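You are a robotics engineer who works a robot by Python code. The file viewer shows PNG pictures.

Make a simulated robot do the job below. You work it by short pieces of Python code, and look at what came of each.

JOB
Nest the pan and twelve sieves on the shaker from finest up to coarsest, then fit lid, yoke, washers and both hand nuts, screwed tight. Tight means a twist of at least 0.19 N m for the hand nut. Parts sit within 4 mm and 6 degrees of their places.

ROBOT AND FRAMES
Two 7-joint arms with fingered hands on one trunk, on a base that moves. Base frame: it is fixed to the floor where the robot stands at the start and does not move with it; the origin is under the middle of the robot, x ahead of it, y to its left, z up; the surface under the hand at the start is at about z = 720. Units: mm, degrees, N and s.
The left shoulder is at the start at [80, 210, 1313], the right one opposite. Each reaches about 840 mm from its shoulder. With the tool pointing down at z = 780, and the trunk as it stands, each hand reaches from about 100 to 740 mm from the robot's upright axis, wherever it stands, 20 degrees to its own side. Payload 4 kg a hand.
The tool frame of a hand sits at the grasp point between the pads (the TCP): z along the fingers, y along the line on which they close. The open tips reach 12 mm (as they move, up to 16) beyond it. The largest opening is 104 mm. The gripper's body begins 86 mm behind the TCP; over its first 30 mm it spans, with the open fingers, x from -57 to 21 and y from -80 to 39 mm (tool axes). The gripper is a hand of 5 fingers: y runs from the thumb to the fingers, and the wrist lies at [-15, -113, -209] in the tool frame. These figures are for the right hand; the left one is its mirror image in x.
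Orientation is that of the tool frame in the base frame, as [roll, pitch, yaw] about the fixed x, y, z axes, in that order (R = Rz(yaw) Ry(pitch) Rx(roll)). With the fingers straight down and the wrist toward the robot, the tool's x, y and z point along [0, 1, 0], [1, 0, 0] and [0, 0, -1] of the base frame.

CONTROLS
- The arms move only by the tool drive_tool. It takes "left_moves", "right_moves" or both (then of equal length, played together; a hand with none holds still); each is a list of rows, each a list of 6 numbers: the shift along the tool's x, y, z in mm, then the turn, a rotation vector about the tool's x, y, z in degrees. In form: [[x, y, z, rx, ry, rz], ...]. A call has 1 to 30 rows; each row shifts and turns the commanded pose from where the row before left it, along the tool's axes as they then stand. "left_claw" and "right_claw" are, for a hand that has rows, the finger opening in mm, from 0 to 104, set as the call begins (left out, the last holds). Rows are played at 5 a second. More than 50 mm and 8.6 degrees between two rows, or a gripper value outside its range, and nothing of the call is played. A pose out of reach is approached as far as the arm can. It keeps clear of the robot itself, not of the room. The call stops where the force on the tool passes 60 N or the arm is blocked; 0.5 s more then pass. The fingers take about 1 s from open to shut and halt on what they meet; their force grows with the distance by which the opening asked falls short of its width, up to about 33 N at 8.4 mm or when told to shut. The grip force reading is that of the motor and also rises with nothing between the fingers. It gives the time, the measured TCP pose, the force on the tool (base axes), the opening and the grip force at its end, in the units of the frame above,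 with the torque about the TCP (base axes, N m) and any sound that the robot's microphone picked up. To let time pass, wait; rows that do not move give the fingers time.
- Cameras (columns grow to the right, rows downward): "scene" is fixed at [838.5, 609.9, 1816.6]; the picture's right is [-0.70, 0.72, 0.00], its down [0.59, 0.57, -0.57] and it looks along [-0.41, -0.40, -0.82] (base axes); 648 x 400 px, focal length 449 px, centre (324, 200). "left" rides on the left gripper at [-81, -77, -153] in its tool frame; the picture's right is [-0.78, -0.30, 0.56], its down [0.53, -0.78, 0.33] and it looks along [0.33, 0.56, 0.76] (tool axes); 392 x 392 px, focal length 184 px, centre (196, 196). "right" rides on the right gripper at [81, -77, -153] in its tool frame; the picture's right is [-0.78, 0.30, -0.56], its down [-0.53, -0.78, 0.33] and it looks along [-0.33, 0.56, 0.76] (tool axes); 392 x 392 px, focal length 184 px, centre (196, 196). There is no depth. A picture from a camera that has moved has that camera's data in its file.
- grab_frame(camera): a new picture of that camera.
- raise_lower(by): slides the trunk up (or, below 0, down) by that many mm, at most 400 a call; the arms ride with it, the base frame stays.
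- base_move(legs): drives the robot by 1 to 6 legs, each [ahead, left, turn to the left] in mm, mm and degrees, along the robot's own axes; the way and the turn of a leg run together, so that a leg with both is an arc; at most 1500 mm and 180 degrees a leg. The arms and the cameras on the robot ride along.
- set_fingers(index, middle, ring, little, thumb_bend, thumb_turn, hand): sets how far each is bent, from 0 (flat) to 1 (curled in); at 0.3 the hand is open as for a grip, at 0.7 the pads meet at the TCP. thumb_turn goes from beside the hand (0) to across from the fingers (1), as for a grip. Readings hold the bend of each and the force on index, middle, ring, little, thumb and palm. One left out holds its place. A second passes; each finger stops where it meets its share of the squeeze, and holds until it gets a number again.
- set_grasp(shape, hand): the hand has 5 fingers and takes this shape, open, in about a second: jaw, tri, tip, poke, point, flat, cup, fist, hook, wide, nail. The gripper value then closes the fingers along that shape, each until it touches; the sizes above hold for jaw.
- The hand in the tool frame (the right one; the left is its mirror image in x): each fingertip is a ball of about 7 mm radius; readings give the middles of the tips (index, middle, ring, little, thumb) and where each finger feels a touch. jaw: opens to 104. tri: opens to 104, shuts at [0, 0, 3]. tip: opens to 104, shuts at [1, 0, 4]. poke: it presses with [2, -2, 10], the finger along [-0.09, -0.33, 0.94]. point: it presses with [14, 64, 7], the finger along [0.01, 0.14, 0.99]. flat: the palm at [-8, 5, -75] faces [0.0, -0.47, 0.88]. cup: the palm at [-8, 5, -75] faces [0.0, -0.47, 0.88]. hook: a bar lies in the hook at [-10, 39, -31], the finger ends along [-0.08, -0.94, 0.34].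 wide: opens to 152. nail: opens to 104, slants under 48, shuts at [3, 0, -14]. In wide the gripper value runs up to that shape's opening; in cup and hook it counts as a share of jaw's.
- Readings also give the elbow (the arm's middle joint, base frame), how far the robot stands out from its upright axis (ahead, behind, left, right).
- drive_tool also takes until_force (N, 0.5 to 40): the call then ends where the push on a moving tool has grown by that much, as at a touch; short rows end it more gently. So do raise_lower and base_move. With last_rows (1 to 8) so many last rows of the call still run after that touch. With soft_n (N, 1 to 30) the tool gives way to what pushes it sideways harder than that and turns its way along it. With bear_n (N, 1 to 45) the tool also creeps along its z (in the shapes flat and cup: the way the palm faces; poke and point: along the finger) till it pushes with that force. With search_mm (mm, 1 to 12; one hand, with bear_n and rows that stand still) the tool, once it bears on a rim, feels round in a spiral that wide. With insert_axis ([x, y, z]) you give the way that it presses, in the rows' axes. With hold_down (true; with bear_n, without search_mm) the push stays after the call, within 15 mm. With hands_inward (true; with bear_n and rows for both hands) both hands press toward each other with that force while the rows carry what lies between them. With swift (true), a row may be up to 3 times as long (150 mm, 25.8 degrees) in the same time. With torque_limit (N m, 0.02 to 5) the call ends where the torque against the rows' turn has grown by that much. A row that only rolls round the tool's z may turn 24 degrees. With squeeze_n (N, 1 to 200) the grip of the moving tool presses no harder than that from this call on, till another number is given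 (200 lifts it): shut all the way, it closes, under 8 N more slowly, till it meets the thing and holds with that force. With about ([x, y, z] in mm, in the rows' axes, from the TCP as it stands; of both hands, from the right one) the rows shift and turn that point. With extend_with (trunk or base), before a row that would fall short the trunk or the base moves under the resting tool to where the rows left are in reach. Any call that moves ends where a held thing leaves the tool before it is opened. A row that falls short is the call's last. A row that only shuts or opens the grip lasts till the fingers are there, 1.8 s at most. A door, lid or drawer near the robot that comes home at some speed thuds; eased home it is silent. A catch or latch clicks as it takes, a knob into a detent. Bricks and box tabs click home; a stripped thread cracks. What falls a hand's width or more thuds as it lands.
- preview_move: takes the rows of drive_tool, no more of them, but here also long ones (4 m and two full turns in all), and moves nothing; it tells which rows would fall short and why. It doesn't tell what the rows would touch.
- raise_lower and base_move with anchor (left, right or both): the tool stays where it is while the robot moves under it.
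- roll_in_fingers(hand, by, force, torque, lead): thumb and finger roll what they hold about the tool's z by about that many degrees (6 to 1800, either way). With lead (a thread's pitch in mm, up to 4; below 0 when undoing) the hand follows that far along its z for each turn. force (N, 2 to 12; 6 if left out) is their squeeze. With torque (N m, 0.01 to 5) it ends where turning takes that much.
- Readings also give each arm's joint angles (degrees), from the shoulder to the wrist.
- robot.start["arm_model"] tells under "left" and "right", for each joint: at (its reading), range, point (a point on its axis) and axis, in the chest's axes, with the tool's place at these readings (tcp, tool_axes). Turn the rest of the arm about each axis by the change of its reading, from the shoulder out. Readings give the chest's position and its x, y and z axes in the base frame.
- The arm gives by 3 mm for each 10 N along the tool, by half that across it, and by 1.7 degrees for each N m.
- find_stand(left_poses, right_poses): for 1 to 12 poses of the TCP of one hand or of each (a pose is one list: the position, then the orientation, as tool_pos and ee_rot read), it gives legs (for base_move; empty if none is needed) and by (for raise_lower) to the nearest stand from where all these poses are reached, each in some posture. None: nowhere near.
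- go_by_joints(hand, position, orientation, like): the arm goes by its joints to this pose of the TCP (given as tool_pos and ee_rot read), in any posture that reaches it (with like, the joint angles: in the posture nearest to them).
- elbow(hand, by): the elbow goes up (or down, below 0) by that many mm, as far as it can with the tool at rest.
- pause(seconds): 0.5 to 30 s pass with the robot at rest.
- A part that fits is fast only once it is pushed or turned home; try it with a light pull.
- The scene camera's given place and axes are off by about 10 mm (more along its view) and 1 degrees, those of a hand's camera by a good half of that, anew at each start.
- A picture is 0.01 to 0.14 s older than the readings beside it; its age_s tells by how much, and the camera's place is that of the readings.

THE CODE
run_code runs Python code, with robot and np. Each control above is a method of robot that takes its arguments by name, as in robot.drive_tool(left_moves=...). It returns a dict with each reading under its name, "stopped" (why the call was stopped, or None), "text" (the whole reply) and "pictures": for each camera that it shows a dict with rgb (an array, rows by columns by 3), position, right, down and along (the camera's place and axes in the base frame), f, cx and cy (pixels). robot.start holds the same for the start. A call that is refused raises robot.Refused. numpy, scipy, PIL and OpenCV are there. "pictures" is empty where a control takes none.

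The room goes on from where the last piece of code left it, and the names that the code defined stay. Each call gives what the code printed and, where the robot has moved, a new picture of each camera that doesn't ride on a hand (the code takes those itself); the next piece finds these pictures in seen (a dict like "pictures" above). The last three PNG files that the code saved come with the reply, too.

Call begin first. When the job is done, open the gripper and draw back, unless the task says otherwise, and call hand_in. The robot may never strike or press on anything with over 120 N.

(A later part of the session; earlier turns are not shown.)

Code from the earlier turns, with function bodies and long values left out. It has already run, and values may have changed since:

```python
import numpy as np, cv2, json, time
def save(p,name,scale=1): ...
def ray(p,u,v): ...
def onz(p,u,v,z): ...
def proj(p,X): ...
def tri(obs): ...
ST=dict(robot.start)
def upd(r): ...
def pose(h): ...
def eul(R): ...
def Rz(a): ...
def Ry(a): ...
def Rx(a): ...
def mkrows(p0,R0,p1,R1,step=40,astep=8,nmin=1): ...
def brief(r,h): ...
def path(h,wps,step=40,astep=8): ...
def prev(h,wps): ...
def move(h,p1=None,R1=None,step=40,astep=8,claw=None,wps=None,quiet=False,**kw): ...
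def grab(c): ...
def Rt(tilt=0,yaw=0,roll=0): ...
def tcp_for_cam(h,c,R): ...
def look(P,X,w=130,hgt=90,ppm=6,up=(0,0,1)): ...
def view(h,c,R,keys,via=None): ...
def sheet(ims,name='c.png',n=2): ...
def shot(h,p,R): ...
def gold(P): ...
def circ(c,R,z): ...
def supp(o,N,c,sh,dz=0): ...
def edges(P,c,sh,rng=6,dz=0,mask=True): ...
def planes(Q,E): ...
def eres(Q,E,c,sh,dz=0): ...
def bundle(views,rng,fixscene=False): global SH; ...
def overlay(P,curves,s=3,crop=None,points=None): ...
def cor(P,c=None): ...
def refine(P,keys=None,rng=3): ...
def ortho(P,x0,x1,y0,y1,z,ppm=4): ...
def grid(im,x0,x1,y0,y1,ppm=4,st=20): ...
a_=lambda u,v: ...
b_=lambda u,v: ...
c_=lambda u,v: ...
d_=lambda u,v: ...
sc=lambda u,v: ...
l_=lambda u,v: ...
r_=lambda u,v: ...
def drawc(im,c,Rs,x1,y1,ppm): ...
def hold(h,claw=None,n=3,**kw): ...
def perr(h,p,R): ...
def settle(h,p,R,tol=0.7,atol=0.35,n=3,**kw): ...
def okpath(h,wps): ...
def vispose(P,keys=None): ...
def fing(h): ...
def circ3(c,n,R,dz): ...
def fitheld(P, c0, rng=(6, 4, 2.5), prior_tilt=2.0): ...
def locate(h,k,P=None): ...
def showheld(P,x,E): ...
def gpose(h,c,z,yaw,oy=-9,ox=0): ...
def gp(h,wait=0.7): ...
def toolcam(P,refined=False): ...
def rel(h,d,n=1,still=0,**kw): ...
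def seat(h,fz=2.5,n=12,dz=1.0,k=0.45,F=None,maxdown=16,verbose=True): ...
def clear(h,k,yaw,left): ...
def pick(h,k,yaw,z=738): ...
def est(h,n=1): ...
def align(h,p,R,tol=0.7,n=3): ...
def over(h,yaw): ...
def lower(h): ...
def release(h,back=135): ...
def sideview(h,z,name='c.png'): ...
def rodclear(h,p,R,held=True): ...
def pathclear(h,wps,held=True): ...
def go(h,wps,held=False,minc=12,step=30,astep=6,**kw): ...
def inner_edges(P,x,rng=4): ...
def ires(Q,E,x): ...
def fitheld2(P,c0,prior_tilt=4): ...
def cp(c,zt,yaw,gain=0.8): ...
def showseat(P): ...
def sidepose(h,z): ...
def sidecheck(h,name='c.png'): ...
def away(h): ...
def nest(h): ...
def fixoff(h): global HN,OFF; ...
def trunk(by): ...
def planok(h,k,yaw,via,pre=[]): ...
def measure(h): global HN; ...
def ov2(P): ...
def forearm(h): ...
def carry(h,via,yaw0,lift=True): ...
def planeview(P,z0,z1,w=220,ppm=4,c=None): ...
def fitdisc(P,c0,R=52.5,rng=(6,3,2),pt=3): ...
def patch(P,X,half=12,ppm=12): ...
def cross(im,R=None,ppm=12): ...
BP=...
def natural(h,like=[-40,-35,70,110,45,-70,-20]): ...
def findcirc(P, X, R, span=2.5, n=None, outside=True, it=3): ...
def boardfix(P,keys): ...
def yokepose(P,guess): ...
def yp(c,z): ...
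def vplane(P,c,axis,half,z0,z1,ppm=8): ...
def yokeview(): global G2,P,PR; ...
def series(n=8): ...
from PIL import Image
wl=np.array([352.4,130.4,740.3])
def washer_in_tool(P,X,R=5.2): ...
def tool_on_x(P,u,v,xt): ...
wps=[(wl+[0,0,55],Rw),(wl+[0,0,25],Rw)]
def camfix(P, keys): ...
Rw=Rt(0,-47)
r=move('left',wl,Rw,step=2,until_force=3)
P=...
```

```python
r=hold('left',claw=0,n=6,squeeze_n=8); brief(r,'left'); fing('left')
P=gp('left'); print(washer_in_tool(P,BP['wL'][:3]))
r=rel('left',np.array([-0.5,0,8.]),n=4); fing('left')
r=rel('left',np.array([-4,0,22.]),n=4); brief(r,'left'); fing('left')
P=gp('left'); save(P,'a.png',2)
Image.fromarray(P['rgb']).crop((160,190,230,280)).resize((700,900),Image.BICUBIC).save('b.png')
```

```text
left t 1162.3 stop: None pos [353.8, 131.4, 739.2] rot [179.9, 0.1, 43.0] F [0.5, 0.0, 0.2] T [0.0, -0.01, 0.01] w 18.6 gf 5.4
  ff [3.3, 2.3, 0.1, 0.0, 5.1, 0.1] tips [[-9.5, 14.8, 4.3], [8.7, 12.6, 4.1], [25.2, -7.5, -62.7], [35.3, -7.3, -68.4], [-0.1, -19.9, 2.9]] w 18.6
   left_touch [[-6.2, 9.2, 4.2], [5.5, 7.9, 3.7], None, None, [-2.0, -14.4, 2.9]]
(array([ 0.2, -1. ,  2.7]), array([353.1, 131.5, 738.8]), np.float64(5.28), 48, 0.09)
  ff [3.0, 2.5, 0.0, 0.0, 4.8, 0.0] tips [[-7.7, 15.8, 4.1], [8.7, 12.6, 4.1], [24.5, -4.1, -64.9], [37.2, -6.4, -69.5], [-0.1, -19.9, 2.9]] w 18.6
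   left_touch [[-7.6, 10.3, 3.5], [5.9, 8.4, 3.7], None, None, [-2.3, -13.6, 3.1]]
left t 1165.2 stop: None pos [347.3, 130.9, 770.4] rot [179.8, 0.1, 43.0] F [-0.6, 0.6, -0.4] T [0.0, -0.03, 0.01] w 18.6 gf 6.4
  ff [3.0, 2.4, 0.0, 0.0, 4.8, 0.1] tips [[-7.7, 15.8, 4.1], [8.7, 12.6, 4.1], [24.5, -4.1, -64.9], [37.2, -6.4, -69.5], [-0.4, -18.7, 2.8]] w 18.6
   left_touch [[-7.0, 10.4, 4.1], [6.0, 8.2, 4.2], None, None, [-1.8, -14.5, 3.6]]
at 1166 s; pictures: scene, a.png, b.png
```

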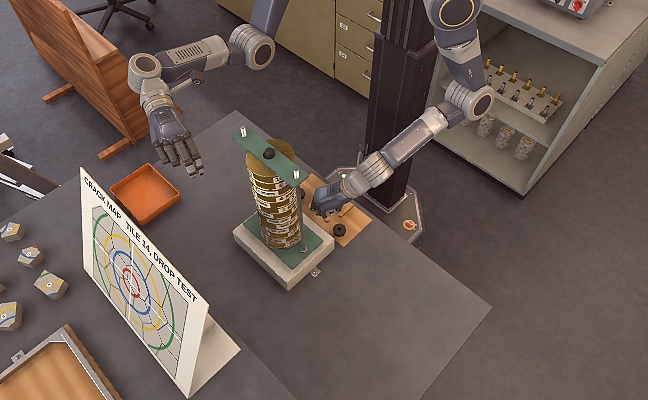

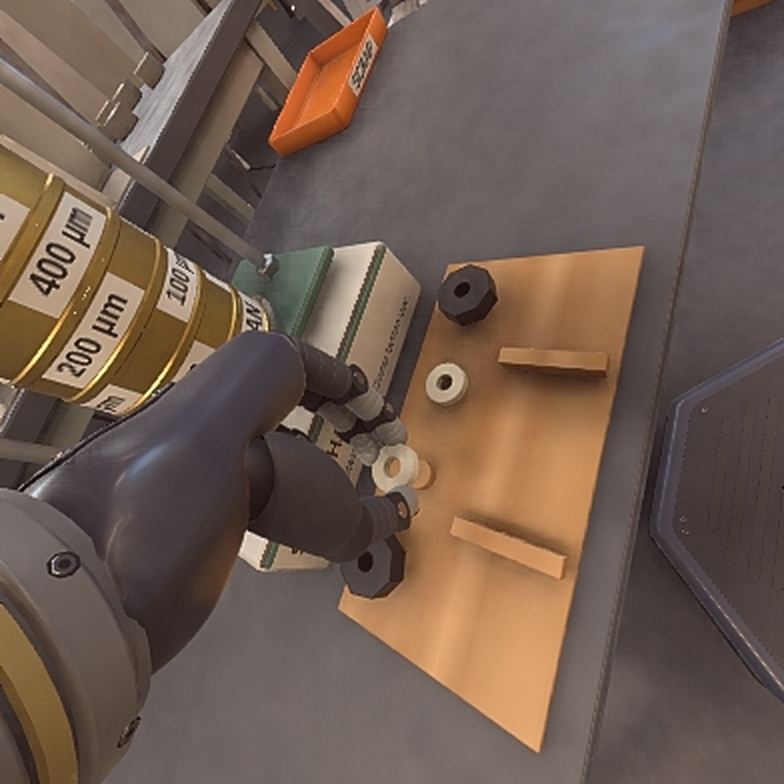

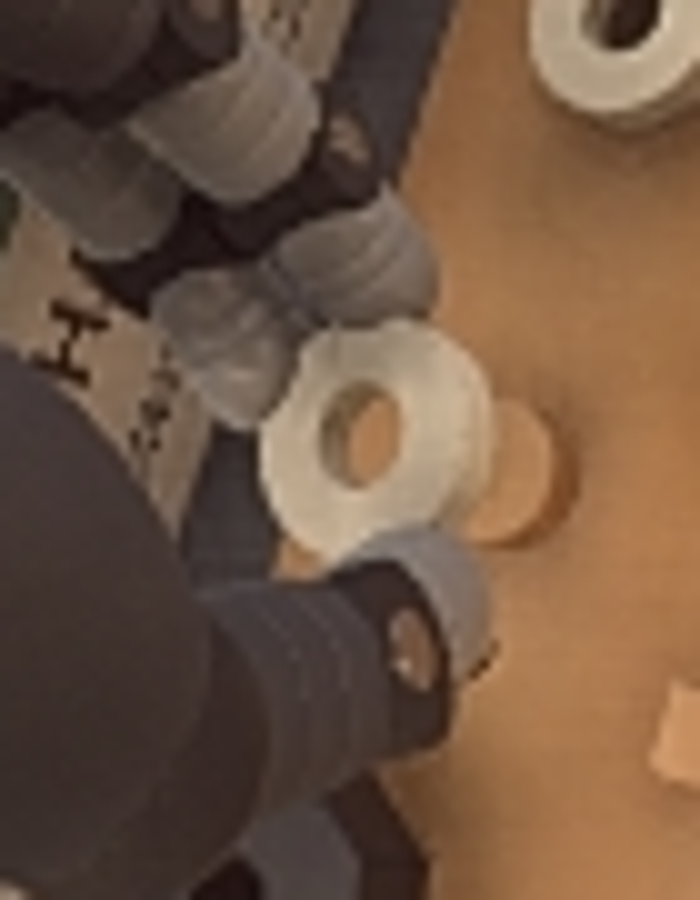

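```python
rodL=np.array([493.4,182.4,1135.5]); rodR=np.array([493.4,18.2,1135.5])
wps=[(np.array([340,170,850.]),Rw),(np.array([350,250,1000.]),Rw),(np.array([380,260,1170.]),Rw),(rodL+[0,0,35],Rw)]
print(okpath('left',wps+[(rodL+[0,0,-15],Rw)]), pathclear('left',wps,held=False))
```

```text
True [67, 54, 52, 1000000000]
at 1166 s; pictures: scene
```

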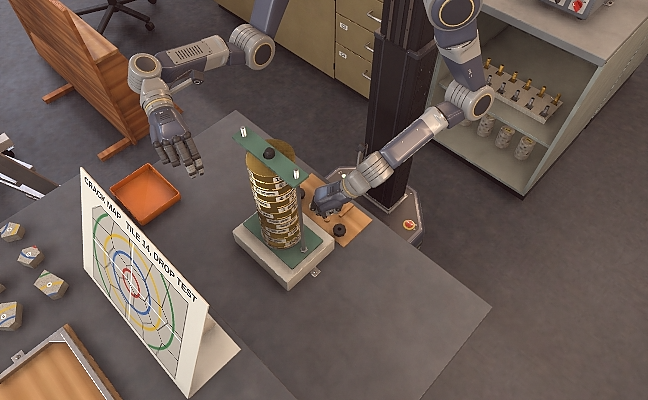

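```python
r=move('left',wps=wps[:3],step=20); print(ST["left_joint angles"], ST['left_elbow']); fing('left')
r=move('left',wps=wps[3:],step=15); print(ST["left_joint angles"], ST['left_elbow']); fing('left')
P=gp('left'); Q=grab('right')
save(P,'a.png',2); save(Q,'b.png',2)
```

```text
left t 1171.7 stop: None pos [382.3, 258.7, 1172.3] rot [-179.9, -0.2, 43.1] F [0.3, -0.1, -0.2] T [0.03, 0.01, -0.01] w 16.6 gf 6.2
[65.3, 51.2, -40.3, 117.7, 78.6, -110.3, -17.2] [162.8, 417.5, 1131.2]
  ff [2.5, 2.4, 0.0, 0.0, 4.4, 0.0] tips [[-8.8, 15.4, 3.5], [9.6, 13.7, 2.7], [24.5, -4.1, -64.9], [37.2, -6.4, -69.5], [1.0, -19.2, 3.9]] w 16.6
   left_touch [[-8.8, 9.8, 3.0], [5.9, 9.1, 3.8], None, None, [-0.7, -14.0, 3.4]]
left t 1174.0 stop: None pos [494.7, 182.9, 1168.0] rot [179.9, 0.1, 42.9] F [0.0, 0.7, 0.1] T [0.0, -0.02, 0.04] w 17.6 gf 5.0
[48.4, 63.1, -51.8, 100.4, 72.1, -92.3, -10.8] [242.5, 416.0, 1182.8]
  ff [3.0, 1.8, 0.1, 0.0, 4.5, 0.0] tips [[-9.2, 14.4, 4.9], [9.6, 13.7, 2.7], [24.5, -4.1, -64.9], [37.2, -6.4, -69.5], [-1.3, -19.1, 2.7]] w 17.6
   left_touch [[-8.5, 9.6, 3.3], [6.0, 9.3, 2.4], None, None, [-2.2, -12.6, 2.7]]
at 1175 s; pictures: scene, a.png, b.png
```

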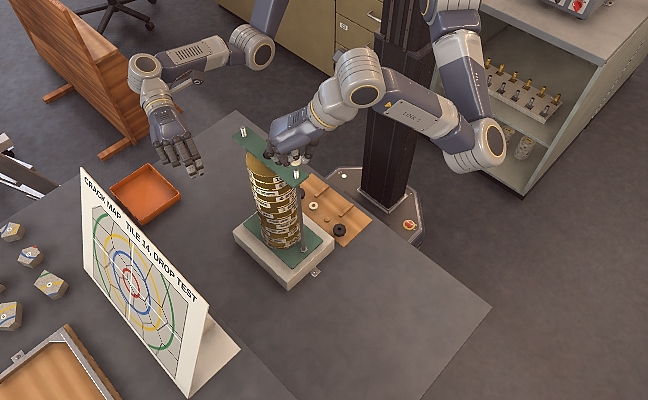

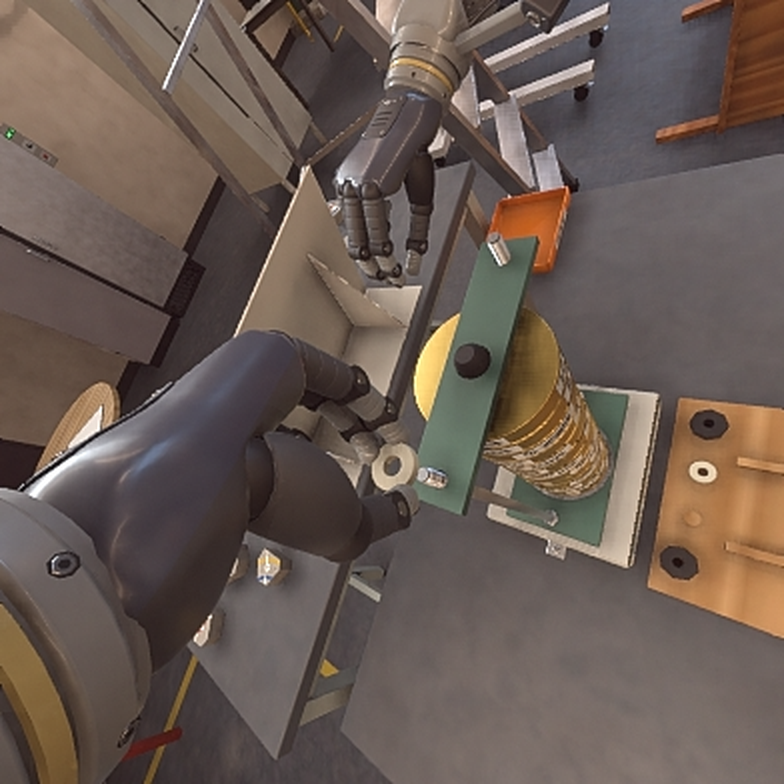

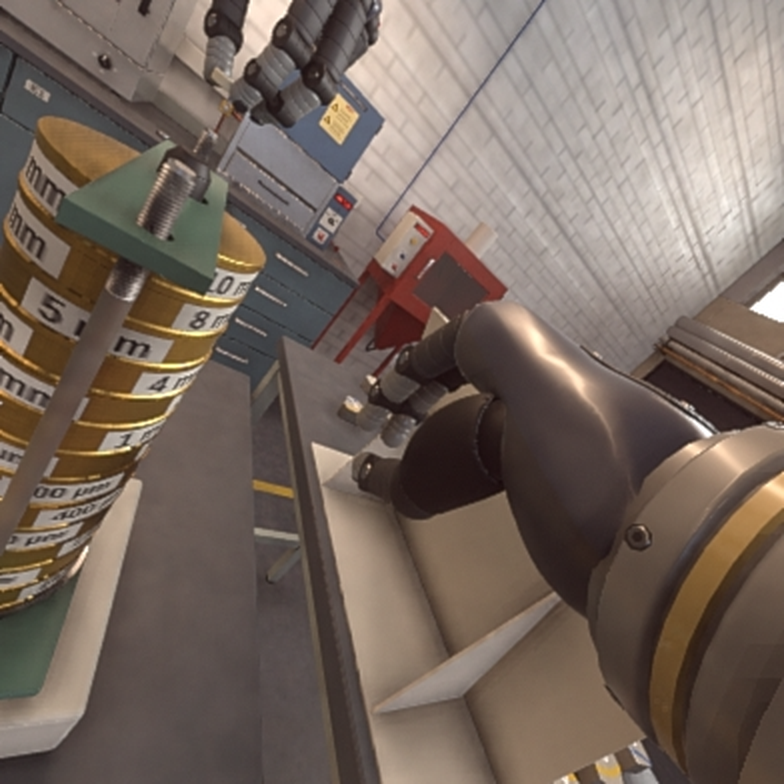

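```python
r=move('left',rodL+[0,0,18],Rw,step=5)
def meas(h,rod,zt,Rh=5.2,Ro=13.0,other=True,axis=np.array([1.,0,0]),name='a.png'):
    o='right' if h=='left' else 'left'
    P=gp(h); p,Rm=toolcam(P)
    X=p+Rm@np.array([0,0,zt])
    out={}
    try:
        c,R_,n,m=findcirc(P,X,Rh,span=3); print('hole',c,R_,n,m,'tool',(Rm.T@(c-p)).round(1)); out['hole']=c
    except Exception as e: print('hole',e); c=X
    try:
        c2,R2,n2,m2=findcirc(P,rod,4.0,span=2,outside=False); print('rod',c2,R2,n2,m2); out['rod']=c2
    except Exception as e: print('rod',e)
    print('tcp',p,pose(h)[0])
    ims=[cross(patch(P,c,16,14),Rh,14),cross(patch(P,out.get('rod',rod),16,14),4,14)]
    ims=[np.array(i) for i in ims]
    if other:
        Q=grab(o); v=np.array(vplane(Q,rod[:2] if False else rod,axis,32,1108,1172,7)); out['Q']=Q
        H=ims[0].shape[0]; v=v[:H] if v.shape[0]>=H else np.vstack([v,np.zeros((H-v.shape[0],v.shape[1],3),np.uint8)])
        ims.append(v)
    Image.fromarray(np.hstack(ims)).save(name); out['P']=P
    return out
o=meas('left',rodL,1.3)
```

```text
left t 1176.2 stop: None pos [490.5, 181.6, 1154.5] rot [179.8, 0.1, 42.9] F [-0.9, 0.0, 0.3] T [0.03, 0.01, -0.02] w 18.5 gf 5.7
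hole [ 490.   182.3 1152.3] 5.22 48 0.09 tool [-0.5 -1.   1.3]
rod [ 491.9  183.1 1135.5] 4.84 30 0.17
tcp [ 491.   181.9 1153.6] [ 490.5  181.5 1154.5]
Traceback (most recent call last):
  File "code120", line 22, in <module>
    o=meas('left',rodL,1.3)
  File "code120", line 14, in meas
    ims=[cross(patch(P,c,16,14),Rh,14),cross(patch(P,out.get('rod',rod),16,14),4,14)]
         ~~~~~^^^^^^^^^^^^^^^^^^^^^^^^
  File "code89", line 7, in cross
    for r in (R or []):
              ^^^^^^^
TypeError: 'float' object is not iterable
at 1177 s; pictures: scene
```

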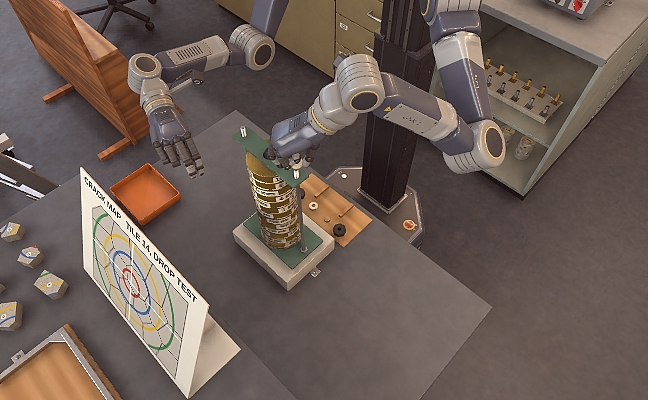

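```python
def meas(h,rod,zt,Rh=5.2,Ro=13.0,other=True,axis=np.array([1.,0,0]),name='a.png'):
    o='right' if h=='left' else 'left'
    P=gp(h); p,Rm=toolcam(P)
    X=p+Rm@np.array([0,0,zt])
    out={}
    try:
        c,R_,n,m=findcirc(P,X,Rh,span=3); print('hole',c,R_,n,m,'tool',(Rm.T@(c-p)).round(1)); out['hole']=c
    except Exception as e: print('hole',e); c=X
    try:
        c2,R2,n2,m2=findcirc(P,rod,4.0,span=2,outside=False); print('rod',c2,R2,n2,m2); out['rod']=c2
    except Exception as e: print('rod',e)
    print('tcp',p,pose(h)[0])
    ims=[cross(patch(P,c,16,14),[Rh,Ro],14),cross(patch(P,np.r_[c[:2],rod[2]],16,14),[4.5],14)]
    ims=[np.array(i) for i in ims]
    if other:
        Q=grab(o); v=np.array(vplane(Q,rod,axis,32,1108,1172,7)); out['Q']=Q
        H=ims[0].shape[0]; v=v[:H] if v.shape[0]>=H else np.vstack([v,np.zeros((H-v.shape[0],v.shape[1],3),np.uint8)])
        ims.append(v)
    Image.fromarray(np.hstack(ims)).save(name); out['P']=P
    return out
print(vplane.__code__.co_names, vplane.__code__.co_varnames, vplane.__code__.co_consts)
o=meas('left',rodL,1.3)
```

```text
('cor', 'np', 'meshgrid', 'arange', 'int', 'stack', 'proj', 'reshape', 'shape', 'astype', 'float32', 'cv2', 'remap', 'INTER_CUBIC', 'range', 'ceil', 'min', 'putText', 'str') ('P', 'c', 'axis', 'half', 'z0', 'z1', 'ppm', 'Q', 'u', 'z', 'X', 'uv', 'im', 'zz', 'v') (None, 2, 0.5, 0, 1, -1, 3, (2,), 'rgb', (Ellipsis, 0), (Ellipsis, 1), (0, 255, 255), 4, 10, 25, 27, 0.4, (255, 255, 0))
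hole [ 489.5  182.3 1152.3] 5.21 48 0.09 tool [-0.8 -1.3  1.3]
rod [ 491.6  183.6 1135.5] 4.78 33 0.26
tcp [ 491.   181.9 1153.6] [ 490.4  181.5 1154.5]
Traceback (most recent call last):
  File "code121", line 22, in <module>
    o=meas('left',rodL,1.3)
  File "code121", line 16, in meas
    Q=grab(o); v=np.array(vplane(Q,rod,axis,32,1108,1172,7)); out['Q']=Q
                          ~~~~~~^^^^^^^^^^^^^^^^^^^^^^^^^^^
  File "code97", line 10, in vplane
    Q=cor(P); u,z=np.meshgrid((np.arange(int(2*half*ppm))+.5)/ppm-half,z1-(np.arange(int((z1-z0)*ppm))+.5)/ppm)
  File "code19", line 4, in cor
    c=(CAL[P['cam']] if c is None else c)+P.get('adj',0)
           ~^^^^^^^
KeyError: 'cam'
at 1178 s; pictures: scene
```

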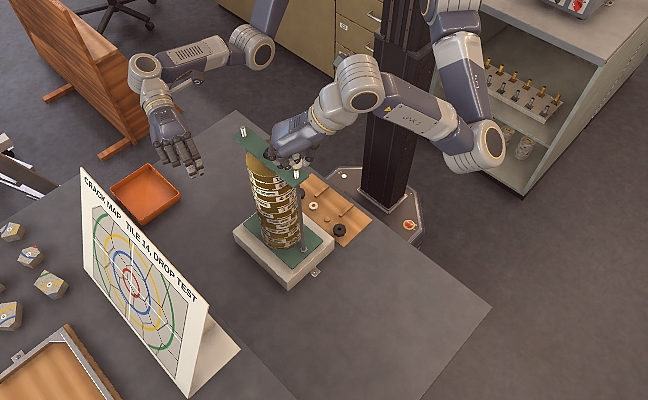

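```python
def meas(h,rod,zt,Rh=5.2,Ro=13.0,other=True,axis=np.array([1.,0,0]),name='a.png'):
    o='right' if h=='left' else 'left'
    P=gp(h); p,Rm=toolcam(P)
    X=p+Rm@np.array([0,0,zt])
    out={}
    try:
        c,R_,n,m=findcirc(P,X,Rh,span=3); print('hole',c,R_,n,m,'tool',(Rm.T@(c-p)).round(1)); out['hole']=c
    except Exception as e: print('hole',e); c=X
    try:
        c2,R2,n2,m2=findcirc(P,rod,4.0,span=2,outside=False); print('rod',c2,R2,n2,m2); out['rod']=c2
    except Exception as e: print('rod',e)
    print('tcp',p,pose(h)[0])
    ims=[cross(patch(P,c,16,14),[Rh,Ro],14),cross(patch(P,np.r_[c[:2],rod[2]],16,14),[4.5],14)]
    ims=[np.array(i) for i in ims]
    if other:
        Q=grab(o); Q['cam']=o; v=np.array(vplane(Q,rod[:2],axis[:2],32,1108,1172,7)); out['Q']=Q
        H=ims[0].shape[0]; v=v[:H] if v.shape[0]>=H else np.vstack([v,np.zeros((H-v.shape[0],v.shape[1],3),np.uint8)])
        ims.append(v)
    Image.fromarray(np.hstack(ims)).save(name); out['P']=P
    return out
o=meas('left',rodL,1.3)
```

```text
hole [ 489.5  182.2 1152.3] 5.22 48 0.08 tool [-0.9 -1.3  1.3]
rod [ 491.1  183.2 1135.5] 4.29 33 0.52
tcp [ 491.   181.9 1153.6] [ 490.4  181.5 1154.5]
at 1178 s; pictures: scene, a.png
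```

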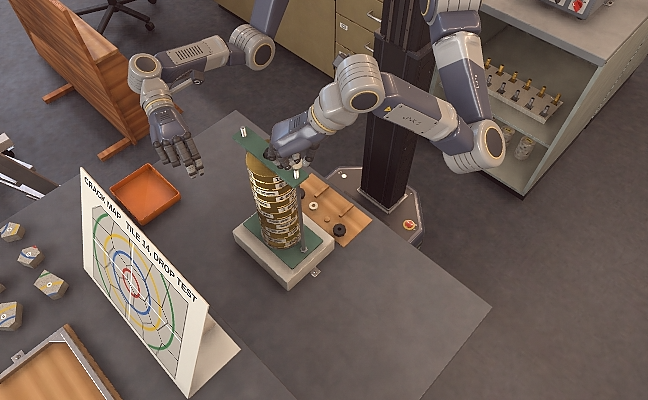

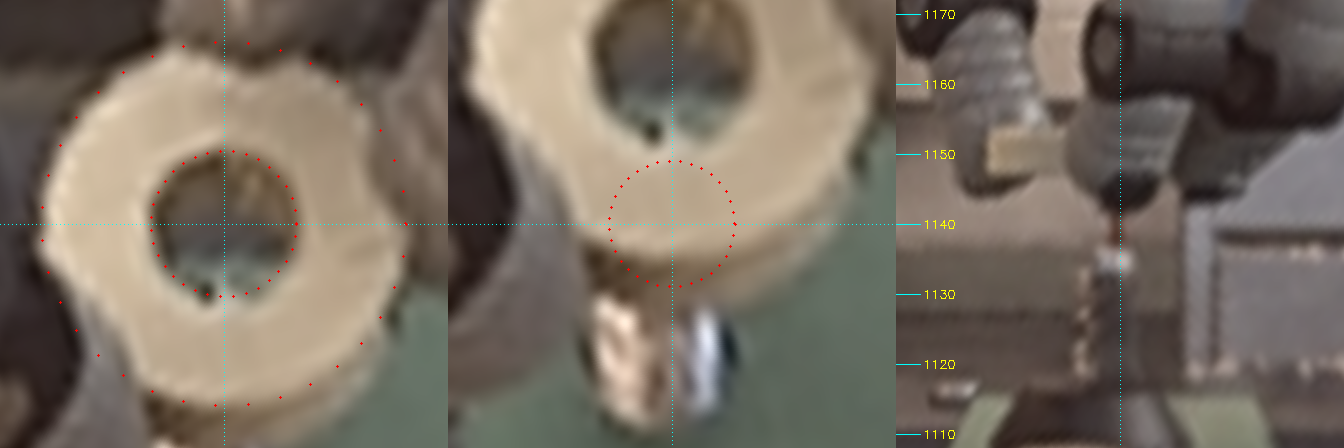

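```python
r=rel('left',np.array([3.8,0.8,0]),n=2,still=1)
r=rel('left',np.array([0,0,-8.5]),n=4,until_force=2); print(r['stopped'])
o=meas('left',rodL,1.3)
def avgpic(c,n=4):
    Qs=[grab(c) for i in range(n)]; Q=dict(Qs[0]); Q['cam']=c
    Q['rgb']=np.mean([q['rgb'].astype(float) for q in Qs],0).astype(np.uint8); return Q
Q=avgpic('right'); v=vplane(Q,rodL[:2],np.array([1.,0]),25,1112,1156,18); Image.fromarray(v).save('b.png')
```

```text
None
hole [ 492.2  181.1 1145.3] 5.26 48 0.14 tool [-0.7 -1.1  1.3]
rod [ 493.3  181.7 1135.5] 2.88 44 0.14
tcp [ 493.5  180.7 1146.6] [ 493.5  182.  1147.2]
at 1181 s; pictures: scene, a.png, b.png
```

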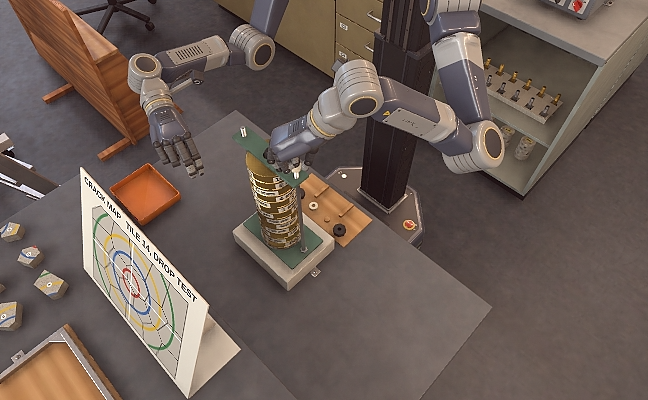

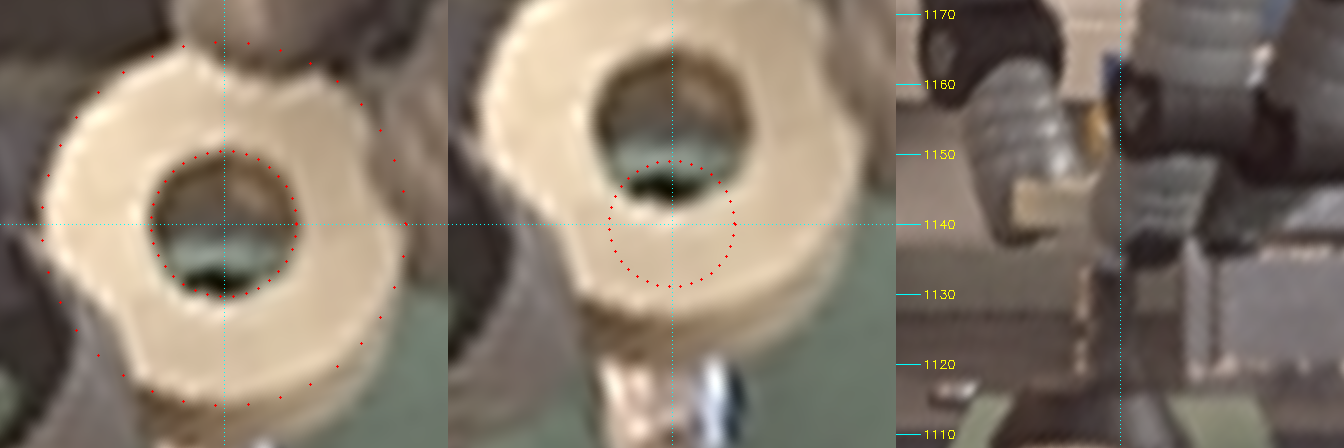

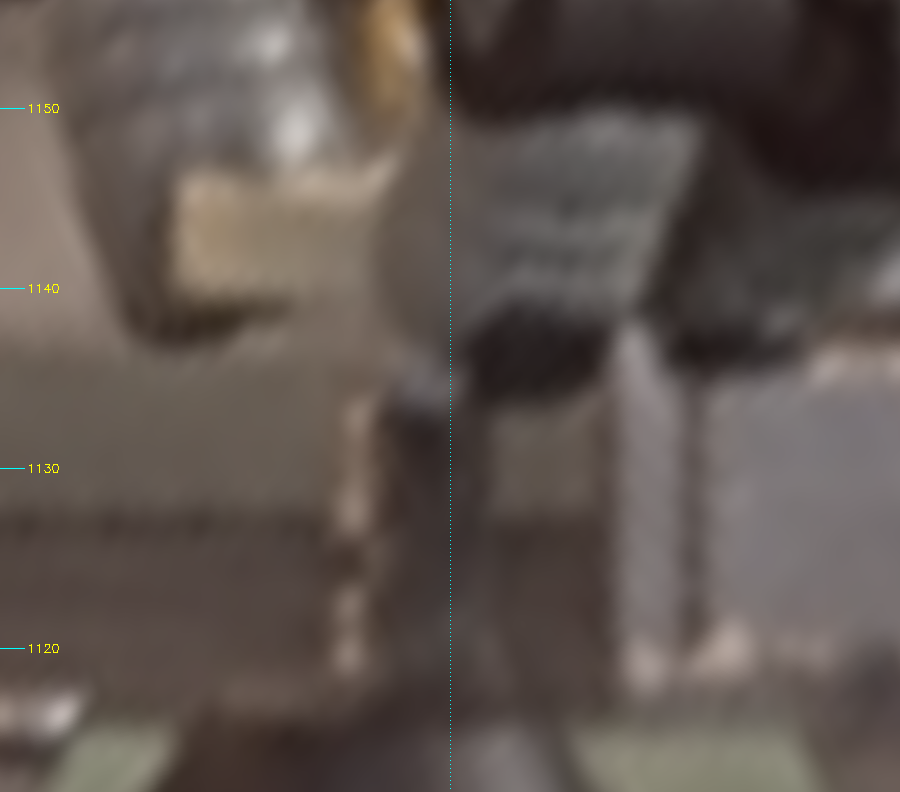

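```python
r=rel('left',np.array([0.3,0.2,-9.]),n=9,until_force=2); print(r['stopped'])
r=hold('left',n=3); brief(r,'left'); print(ST['left_mean force']); fing('left')
o=meas('left',rodL,1.3)
```

```text
None
left t 1184.2 stop: None pos [493.1, 182.5, 1136.8] rot [179.8, 0.1, 42.9] F [0.3, -0.2, 0.3] T [0.02, 0.0, 0.0] w 19.8 gf 5.2
[-0.19, 0.16, 0.03]
  ff [3.0, 1.8, 0.0, 0.0, 4.6, 0.0] tips [[-9.1, 14.7, 3.9], [9.7, 13.0, 3.1], [24.5, -4.1, -64.9], [37.2, -6.4, -69.5], [0.4, -19.1, 1.6]] w 19.8
   left_touch [[-8.0, 9.7, 4.3], [7.0, 8.1, 2.6], None, None, [-2.6, -14.1, 2.7]]
hole [ 493.2  182.9 1136.4] 5.43 48 0.08 tool [-0.5 -1.1  1.3]
rod [ 493.6  182.9 1135.5] 3.95 48 0.06
tcp [ 494.4  182.4 1137.7] [ 493.1  182.5 1136.8]
at 1185 s; pictures: scene, a.png
```

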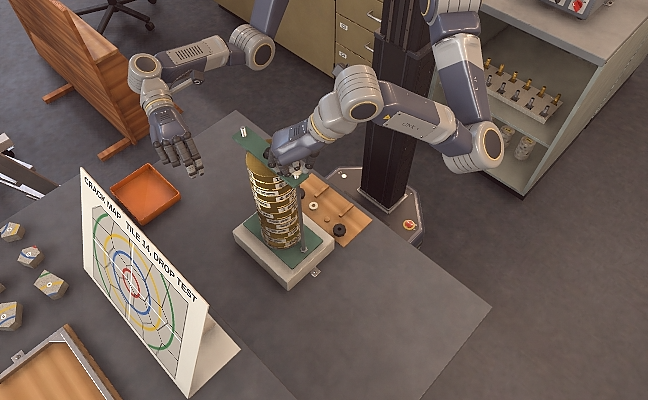

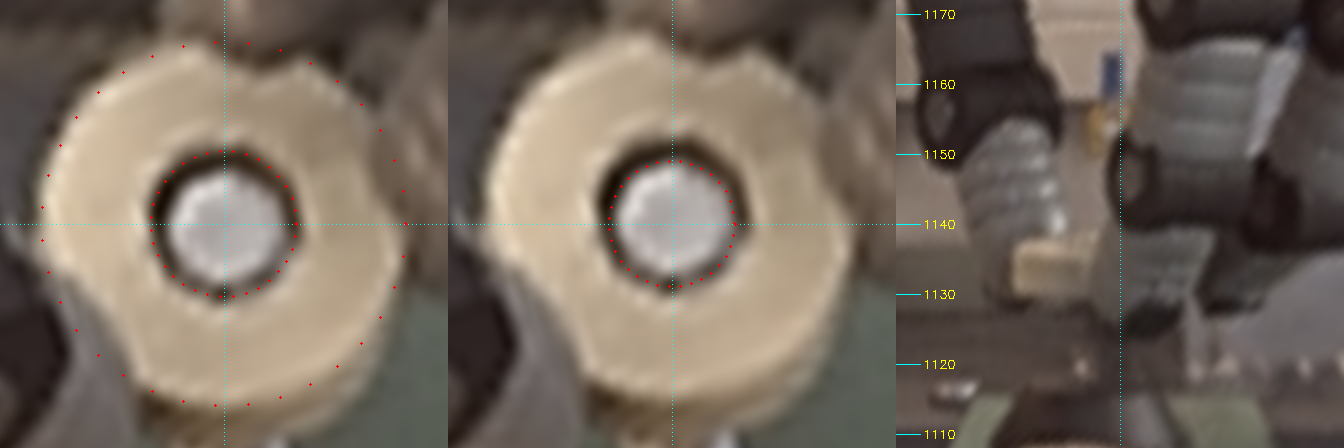

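```python
r=rel('left',np.array([0,0,-16.]),n=16,until_force=1.8); print(r['stopped'])
r=hold('left',n=3); brief(r,'left'); print(ST['left_mean force']); fing('left')
o=meas('left',rodL,1.3)
```

```text
stopped in row 16 (left hand): the force on the tool changed by as much as was asked; the commanded pose now lies on the row's line, as far along as the tool got
left t 1189.5 stop: None pos [495.0, 181.2, 1123.3] rot [179.8, 0.1, 42.9] F [-0.4, 1.3, 1.3] T [-0.01, -0.03, -0.03] w 17.9 gf 8.1
[-0.49, 0.83, 1.84]
  ff [5.3, 2.4, 0.1, 0.0, 6.4, 0.0] tips [[-8.1, 13.4, 3.8], [9.6, 11.8, 2.4], [24.5, -4.1, -64.9], [37.2, -6.4, -69.5], [0.2, -18.9, 3.1]] w 17.9
   left_touch [[-7.0, 11.3, 6.0], [5.9, 8.3, 3.3], None, None, [-2.2, -13.9, 3.8]]
hole [ 494.   181.9 1122.5] 5.41 48 0.52 tool [-0.6 -1.8  1.3]
rod [ 493.3  182.4 1135.5] 4.05 48 0.14
tcp [ 495.7  181.  1123.8] [ 495.7  182.  1124.4]
at 1190 s; pictures: scene, a.png
```

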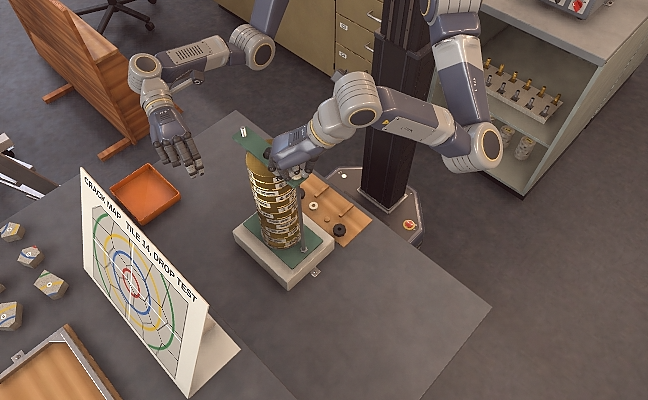

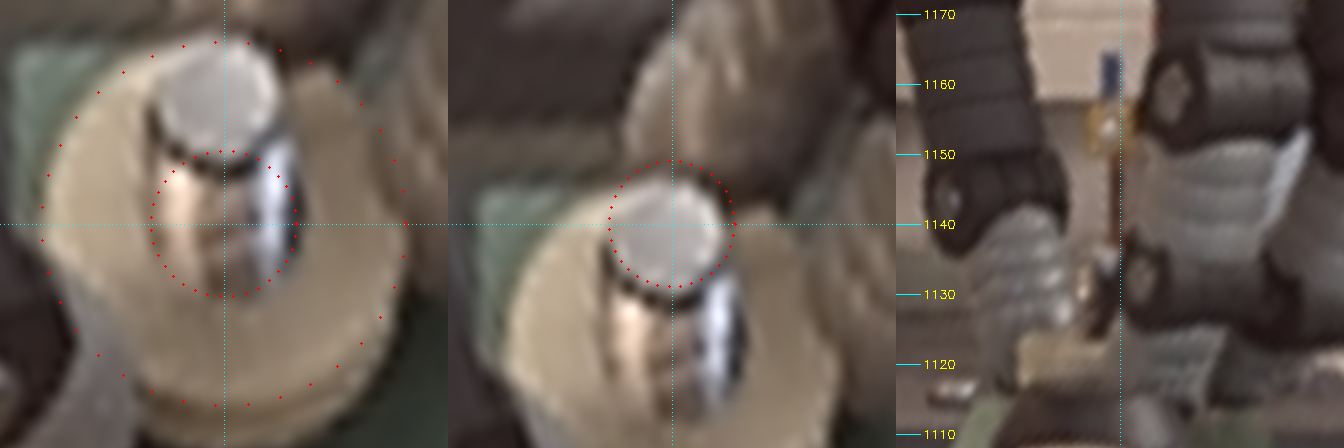

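```python
r=rel('left',np.array([-0.5,0.5,0.8]),n=1)
r=hold('left',claw=36,n=5); print(r['text'][-300:]); fing('left')
r=rel('left',np.array([0,0,40.]),n=8)
P=gp('left'); Q=avgpic('right')
Image.fromarray(np.hstack([np.array(patch(P,np.r_[rodL[:2],1117.5],30,10)), vplane(Q,rodL[:2],np.array([1.,0]),30,1100,1160,10)])).save('a.png')
save(P,'b.png',2)
```

```text
]
left joints allow a turn about the tool's z of: [160.0, -190.0]
trunk travel left (down, up): [-707.0, 133.0]
robot x, y, heading: [0.6, 2.5, 0.2]
stands out: [667.0, 270.0, 483.0, 274.0]
chest position: [3.5, 0.4, 1332.1]
chest axes: [[1.0, 0.0, -0.003], [0.0, 1.0, -0.0006], [0.003, 0.0006, 1.0]]
  ff [0.1, 0.0, 0.1, 0.0, 0.1, 0.0] tips [[-8.2, 25.3, 4.4], [9.5, 25.6, 3.1], [24.5, -6.9, -56.0], [36.4, -8.6, -61.2], [0.5, -26.7, 2.6]] w 38.1
   left_touch [[-7.3, 11.1, 6.4], [5.7, 7.6, 3.5], None, None, [-1.7, -13.3, 2.7]]
at 1196 s; pictures: scene, a.png, b.png
```

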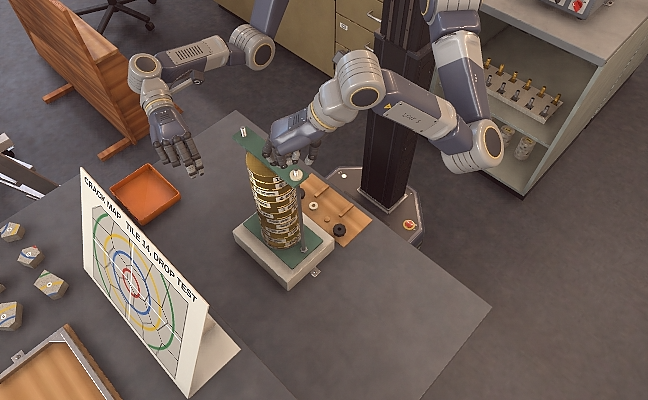

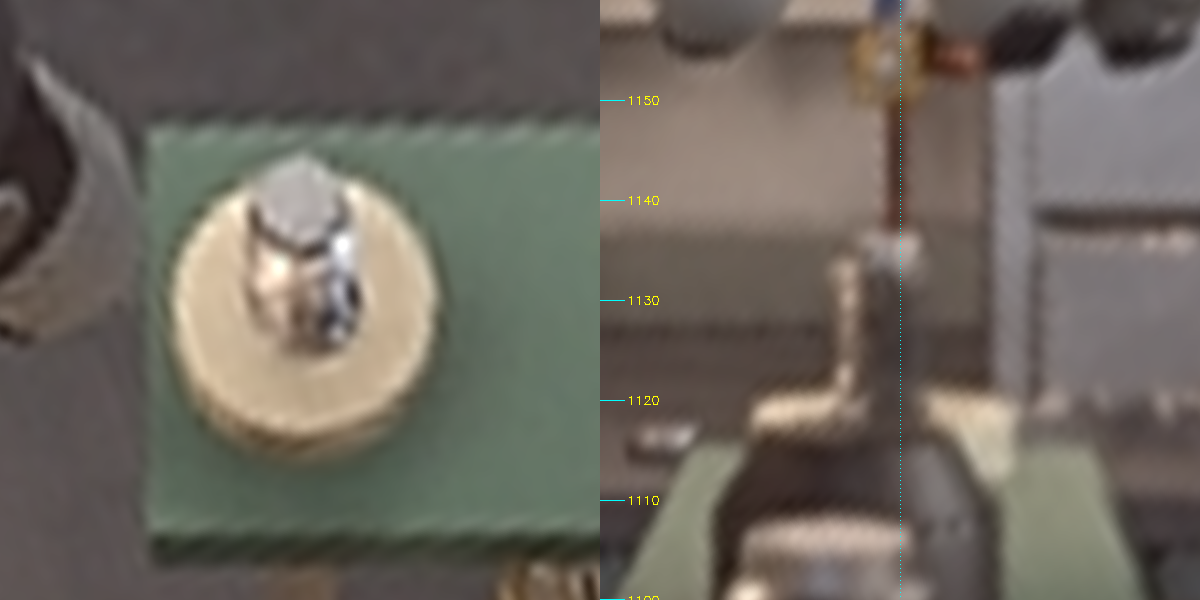

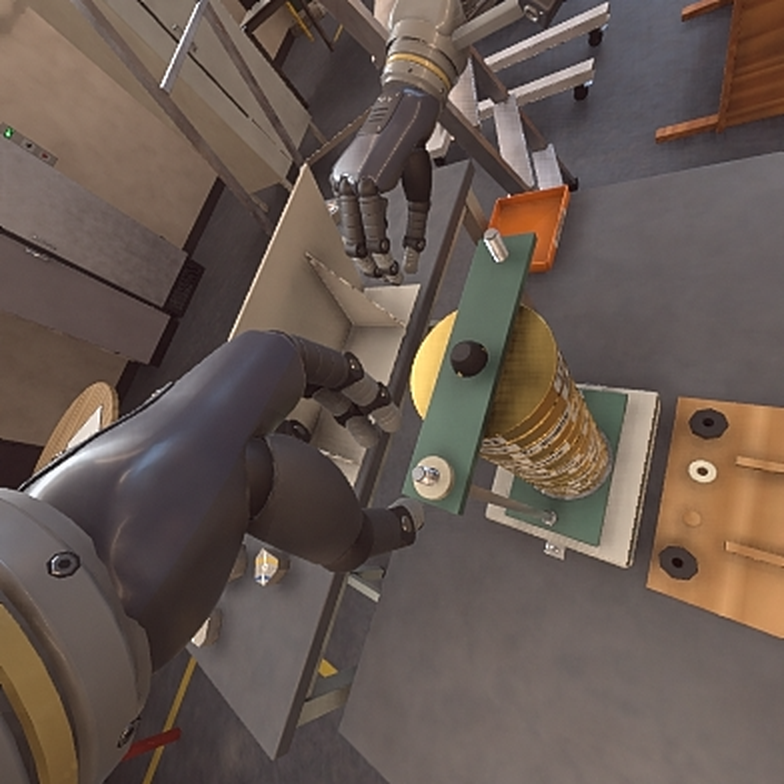

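```python
wr=np.array([349.4,72.7,740.3])
wps=[(np.array([380,260,1170.]),Rw),(np.array([350,250,1000.]),Rw),(np.array([335,150,850.]),Rw),(wr+[-3,0,60],Rw),(wr+[0,0,25],Rw)]
print(okpath('left',wps+[(wr,Rw)]))
r=move('left',wps=wps[:4],step=20); print(ST["left_joint angles"], ST['left_elbow'])
r=move('left',wps=wps[4:],step=6,until_force=3)
align('left',wr+[0,0,25],Rw)
P=gp('left'); save(P,'a.png',2); fing('left')
print(toolcam(P)[0]); print(washer_in_tool(P,BP['wR'][:3]))
```

```text
True
left t 1203.2 stop: None pos [345.6, 73.2, 800.9] rot [-179.5, -0.2, 43.0] F [0.2, -0.6, -0.3] T [-0.01, -0.01, -0.01] w 38.1 gf 0.1
[78.1, -36.8, -46.8, 94.4, 11.8, -64.4, -90.3] [29.3, 27.4, 1098.2]
left t 1205.2 stop: None pos [350.8, 75.4, 764.4] rot [180.0, -0.1, 43.0] F [-0.5, -0.6, -0.7] T [0.02, -0.03, -0.03] w 38.1 gf 0.0
  align err [-1.5 -2.8  1. ] [-0.1  0.1 -0. ]
  align err [ 1.2 -0.5  0.5] [-0.1  0.1 -0. ]
  align err [ 0.2  1.1 -0.8] [-0.1  0.1 -0. ]
  ff [0.0, 0.0, 0.0, 0.0, 0.0, 0.0] tips [[-8.2, 25.3, 4.4], [9.5, 25.6, 3.1], [24.5, -6.9, -56.0], [36.4, -8.6, -61.2], [0.5, -26.7, 2.6]] w 38.1
   left_touch [[-7.3, 11.1, 6.4], [5.7, 7.6, 3.5], None, None, [-1.7, -13.3, 2.7]]
[349.5  72.4 766. ]
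(array([ 0.8,  0.2, 27.2]), array([350.2,  72.9, 738.8]), np.float64(5.29), 48, 0.1)
at 1209 s; pictures: scene, a.png
```

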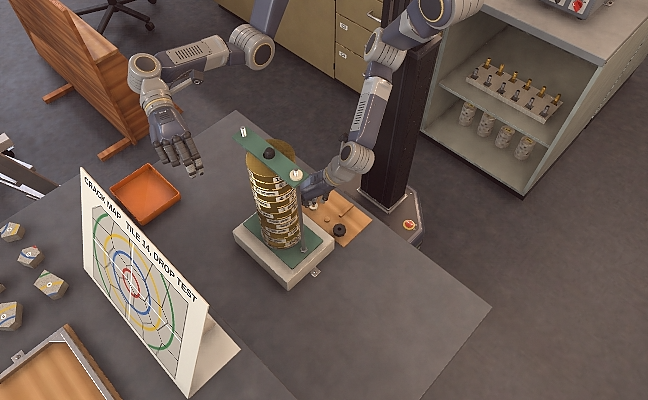

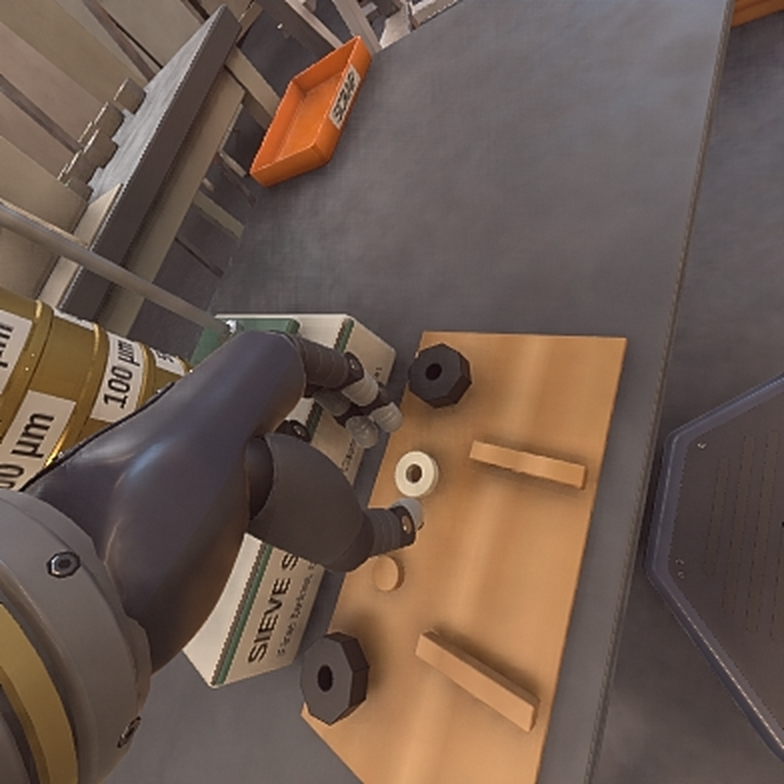

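```python
wps=[(wr+[-5,0,80],Rw),(np.array([320,220,860.]),Rw),(np.array([300,400,900.]),Rw)]
print(okpath('left',wps))
r=move('left',wps=wps,step=20); print(ST["left_joint angles"], ST['left_elbow'])
natural('left',[-50,-35,60,105,55,-60,-60])
print(ST["left_joint angles"], ST['left_elbow'])
```

```text
True
left t 1214.7 stop: None pos [302.6, 400.2, 898.4] rot [-179.9, 0.3, 43.0] F [0.5, 0.1, -0.5] T [-0.03, -0.01, -0.03] w 38.1 gf 0.1
[87.4, 11.0, -30.3, 91.1, 43.3, -106.8, -94.2] [72.8, 250.7, 1032.4]
left t 1219.9 stop: None pos [303.5, 401.3, 898.6] rot [-179.8, 0.3, 43.0] F [0.8, -0.6, -0.6] T [0.0, -0.01, -0.01] w 38.1 gf 0.1
[-59.7, -44.6, 82.1, 90.9, 80.4, -75.0, -77.5] [-44.2, 385.5, 1119.8]
[-59.7, -44.6, 82.1, 90.9, 80.4, -75.0, -77.5] [-44.2, 385.5, 1119.8]
at 1220 s; pictures: scene
```

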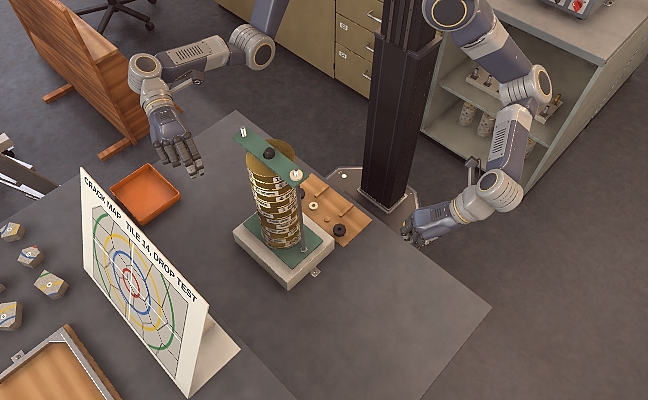

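```python
wps=[(np.array([320,220,850.]),Rw),(wr+[-3,0,60],Rw),(wr+[0,0,25],Rw)]
print(okpath('left',wps+[(wr,Rw)]))
r=move('left',wps=wps[:2],step=20); print(ST["left_joint angles"], ST['left_elbow'])
r=move('left',wps=wps[2:],step=6,until_force=3)
P=gp('left'); t=washer_in_tool(P,BP['wR'][:3]); print(t)
r=rel('left',Rw@np.array([t[0][0]-0.3,t[0][1]+0.3,t[0][2]-6]),n=6,until_force=3); print(r['stopped'])
P=gp('left'); t=washer_in_tool(P,BP['wR'][:3]); print(t, toolcam(P)[0], pose('left')[0], camfix(P,['wR','nL','nR']))
fing('left'); save(P,'a.png',2); print(ST["left_joint angles"], ST['left_elbow'])
```

```text
True
left t 1224.6 stop: None pos [345.8, 72.0, 801.7] rot [179.7, 0.0, 43.0] F [0.3, 0.4, -0.8] T [-0.02, 0.01, 0.0] w 38.1 gf 0.0
[-48.0, -17.2, 24.8, 94.4, 27.3, -45.8, -34.1] [1.7, 280.7, 1050.9]
left t 1226.4 stop: None pos [348.3, 70.4, 764.9] rot [-179.6, -0.1, 43.0] F [0.2, -0.4, -0.6] T [0.03, 0.03, 0.04] w 38.1 gf 0.0
(array([ 1.1,  0.4, 25.9]), array([349.9,  73.3, 738.8]), np.float64(5.26), 48, 0.05)
None
(array([ 0.7, -0.3,  7.1]), array([351.1,  72.8, 738.8]), np.float64(5.29), 48, 0.09) [350.8  72.1 745.9] [350.5  72.  745.2] [349.6  71.8 745.6]
  ff [0.1, 0.0, 0.1, 0.0, 0.1, 0.0] tips [[-8.2, 25.3, 4.4], [9.5, 25.6, 3.1], [24.5, -6.9, -56.0], [36.4, -8.6, -61.2], [0.5, -26.7, 2.6]] w 38.1
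   left_touch [[-7.3, 11.1, 6.4], [5.7, 7.6, 3.5], None, None, [-1.7, -13.3, 2.7]]
[-48.6, -13.5, 25.8, 81.0, 31.3, -37.7, -41.5] [15.3, 272.9, 1044.3]
at 1229 s; pictures: scene, a.png
```

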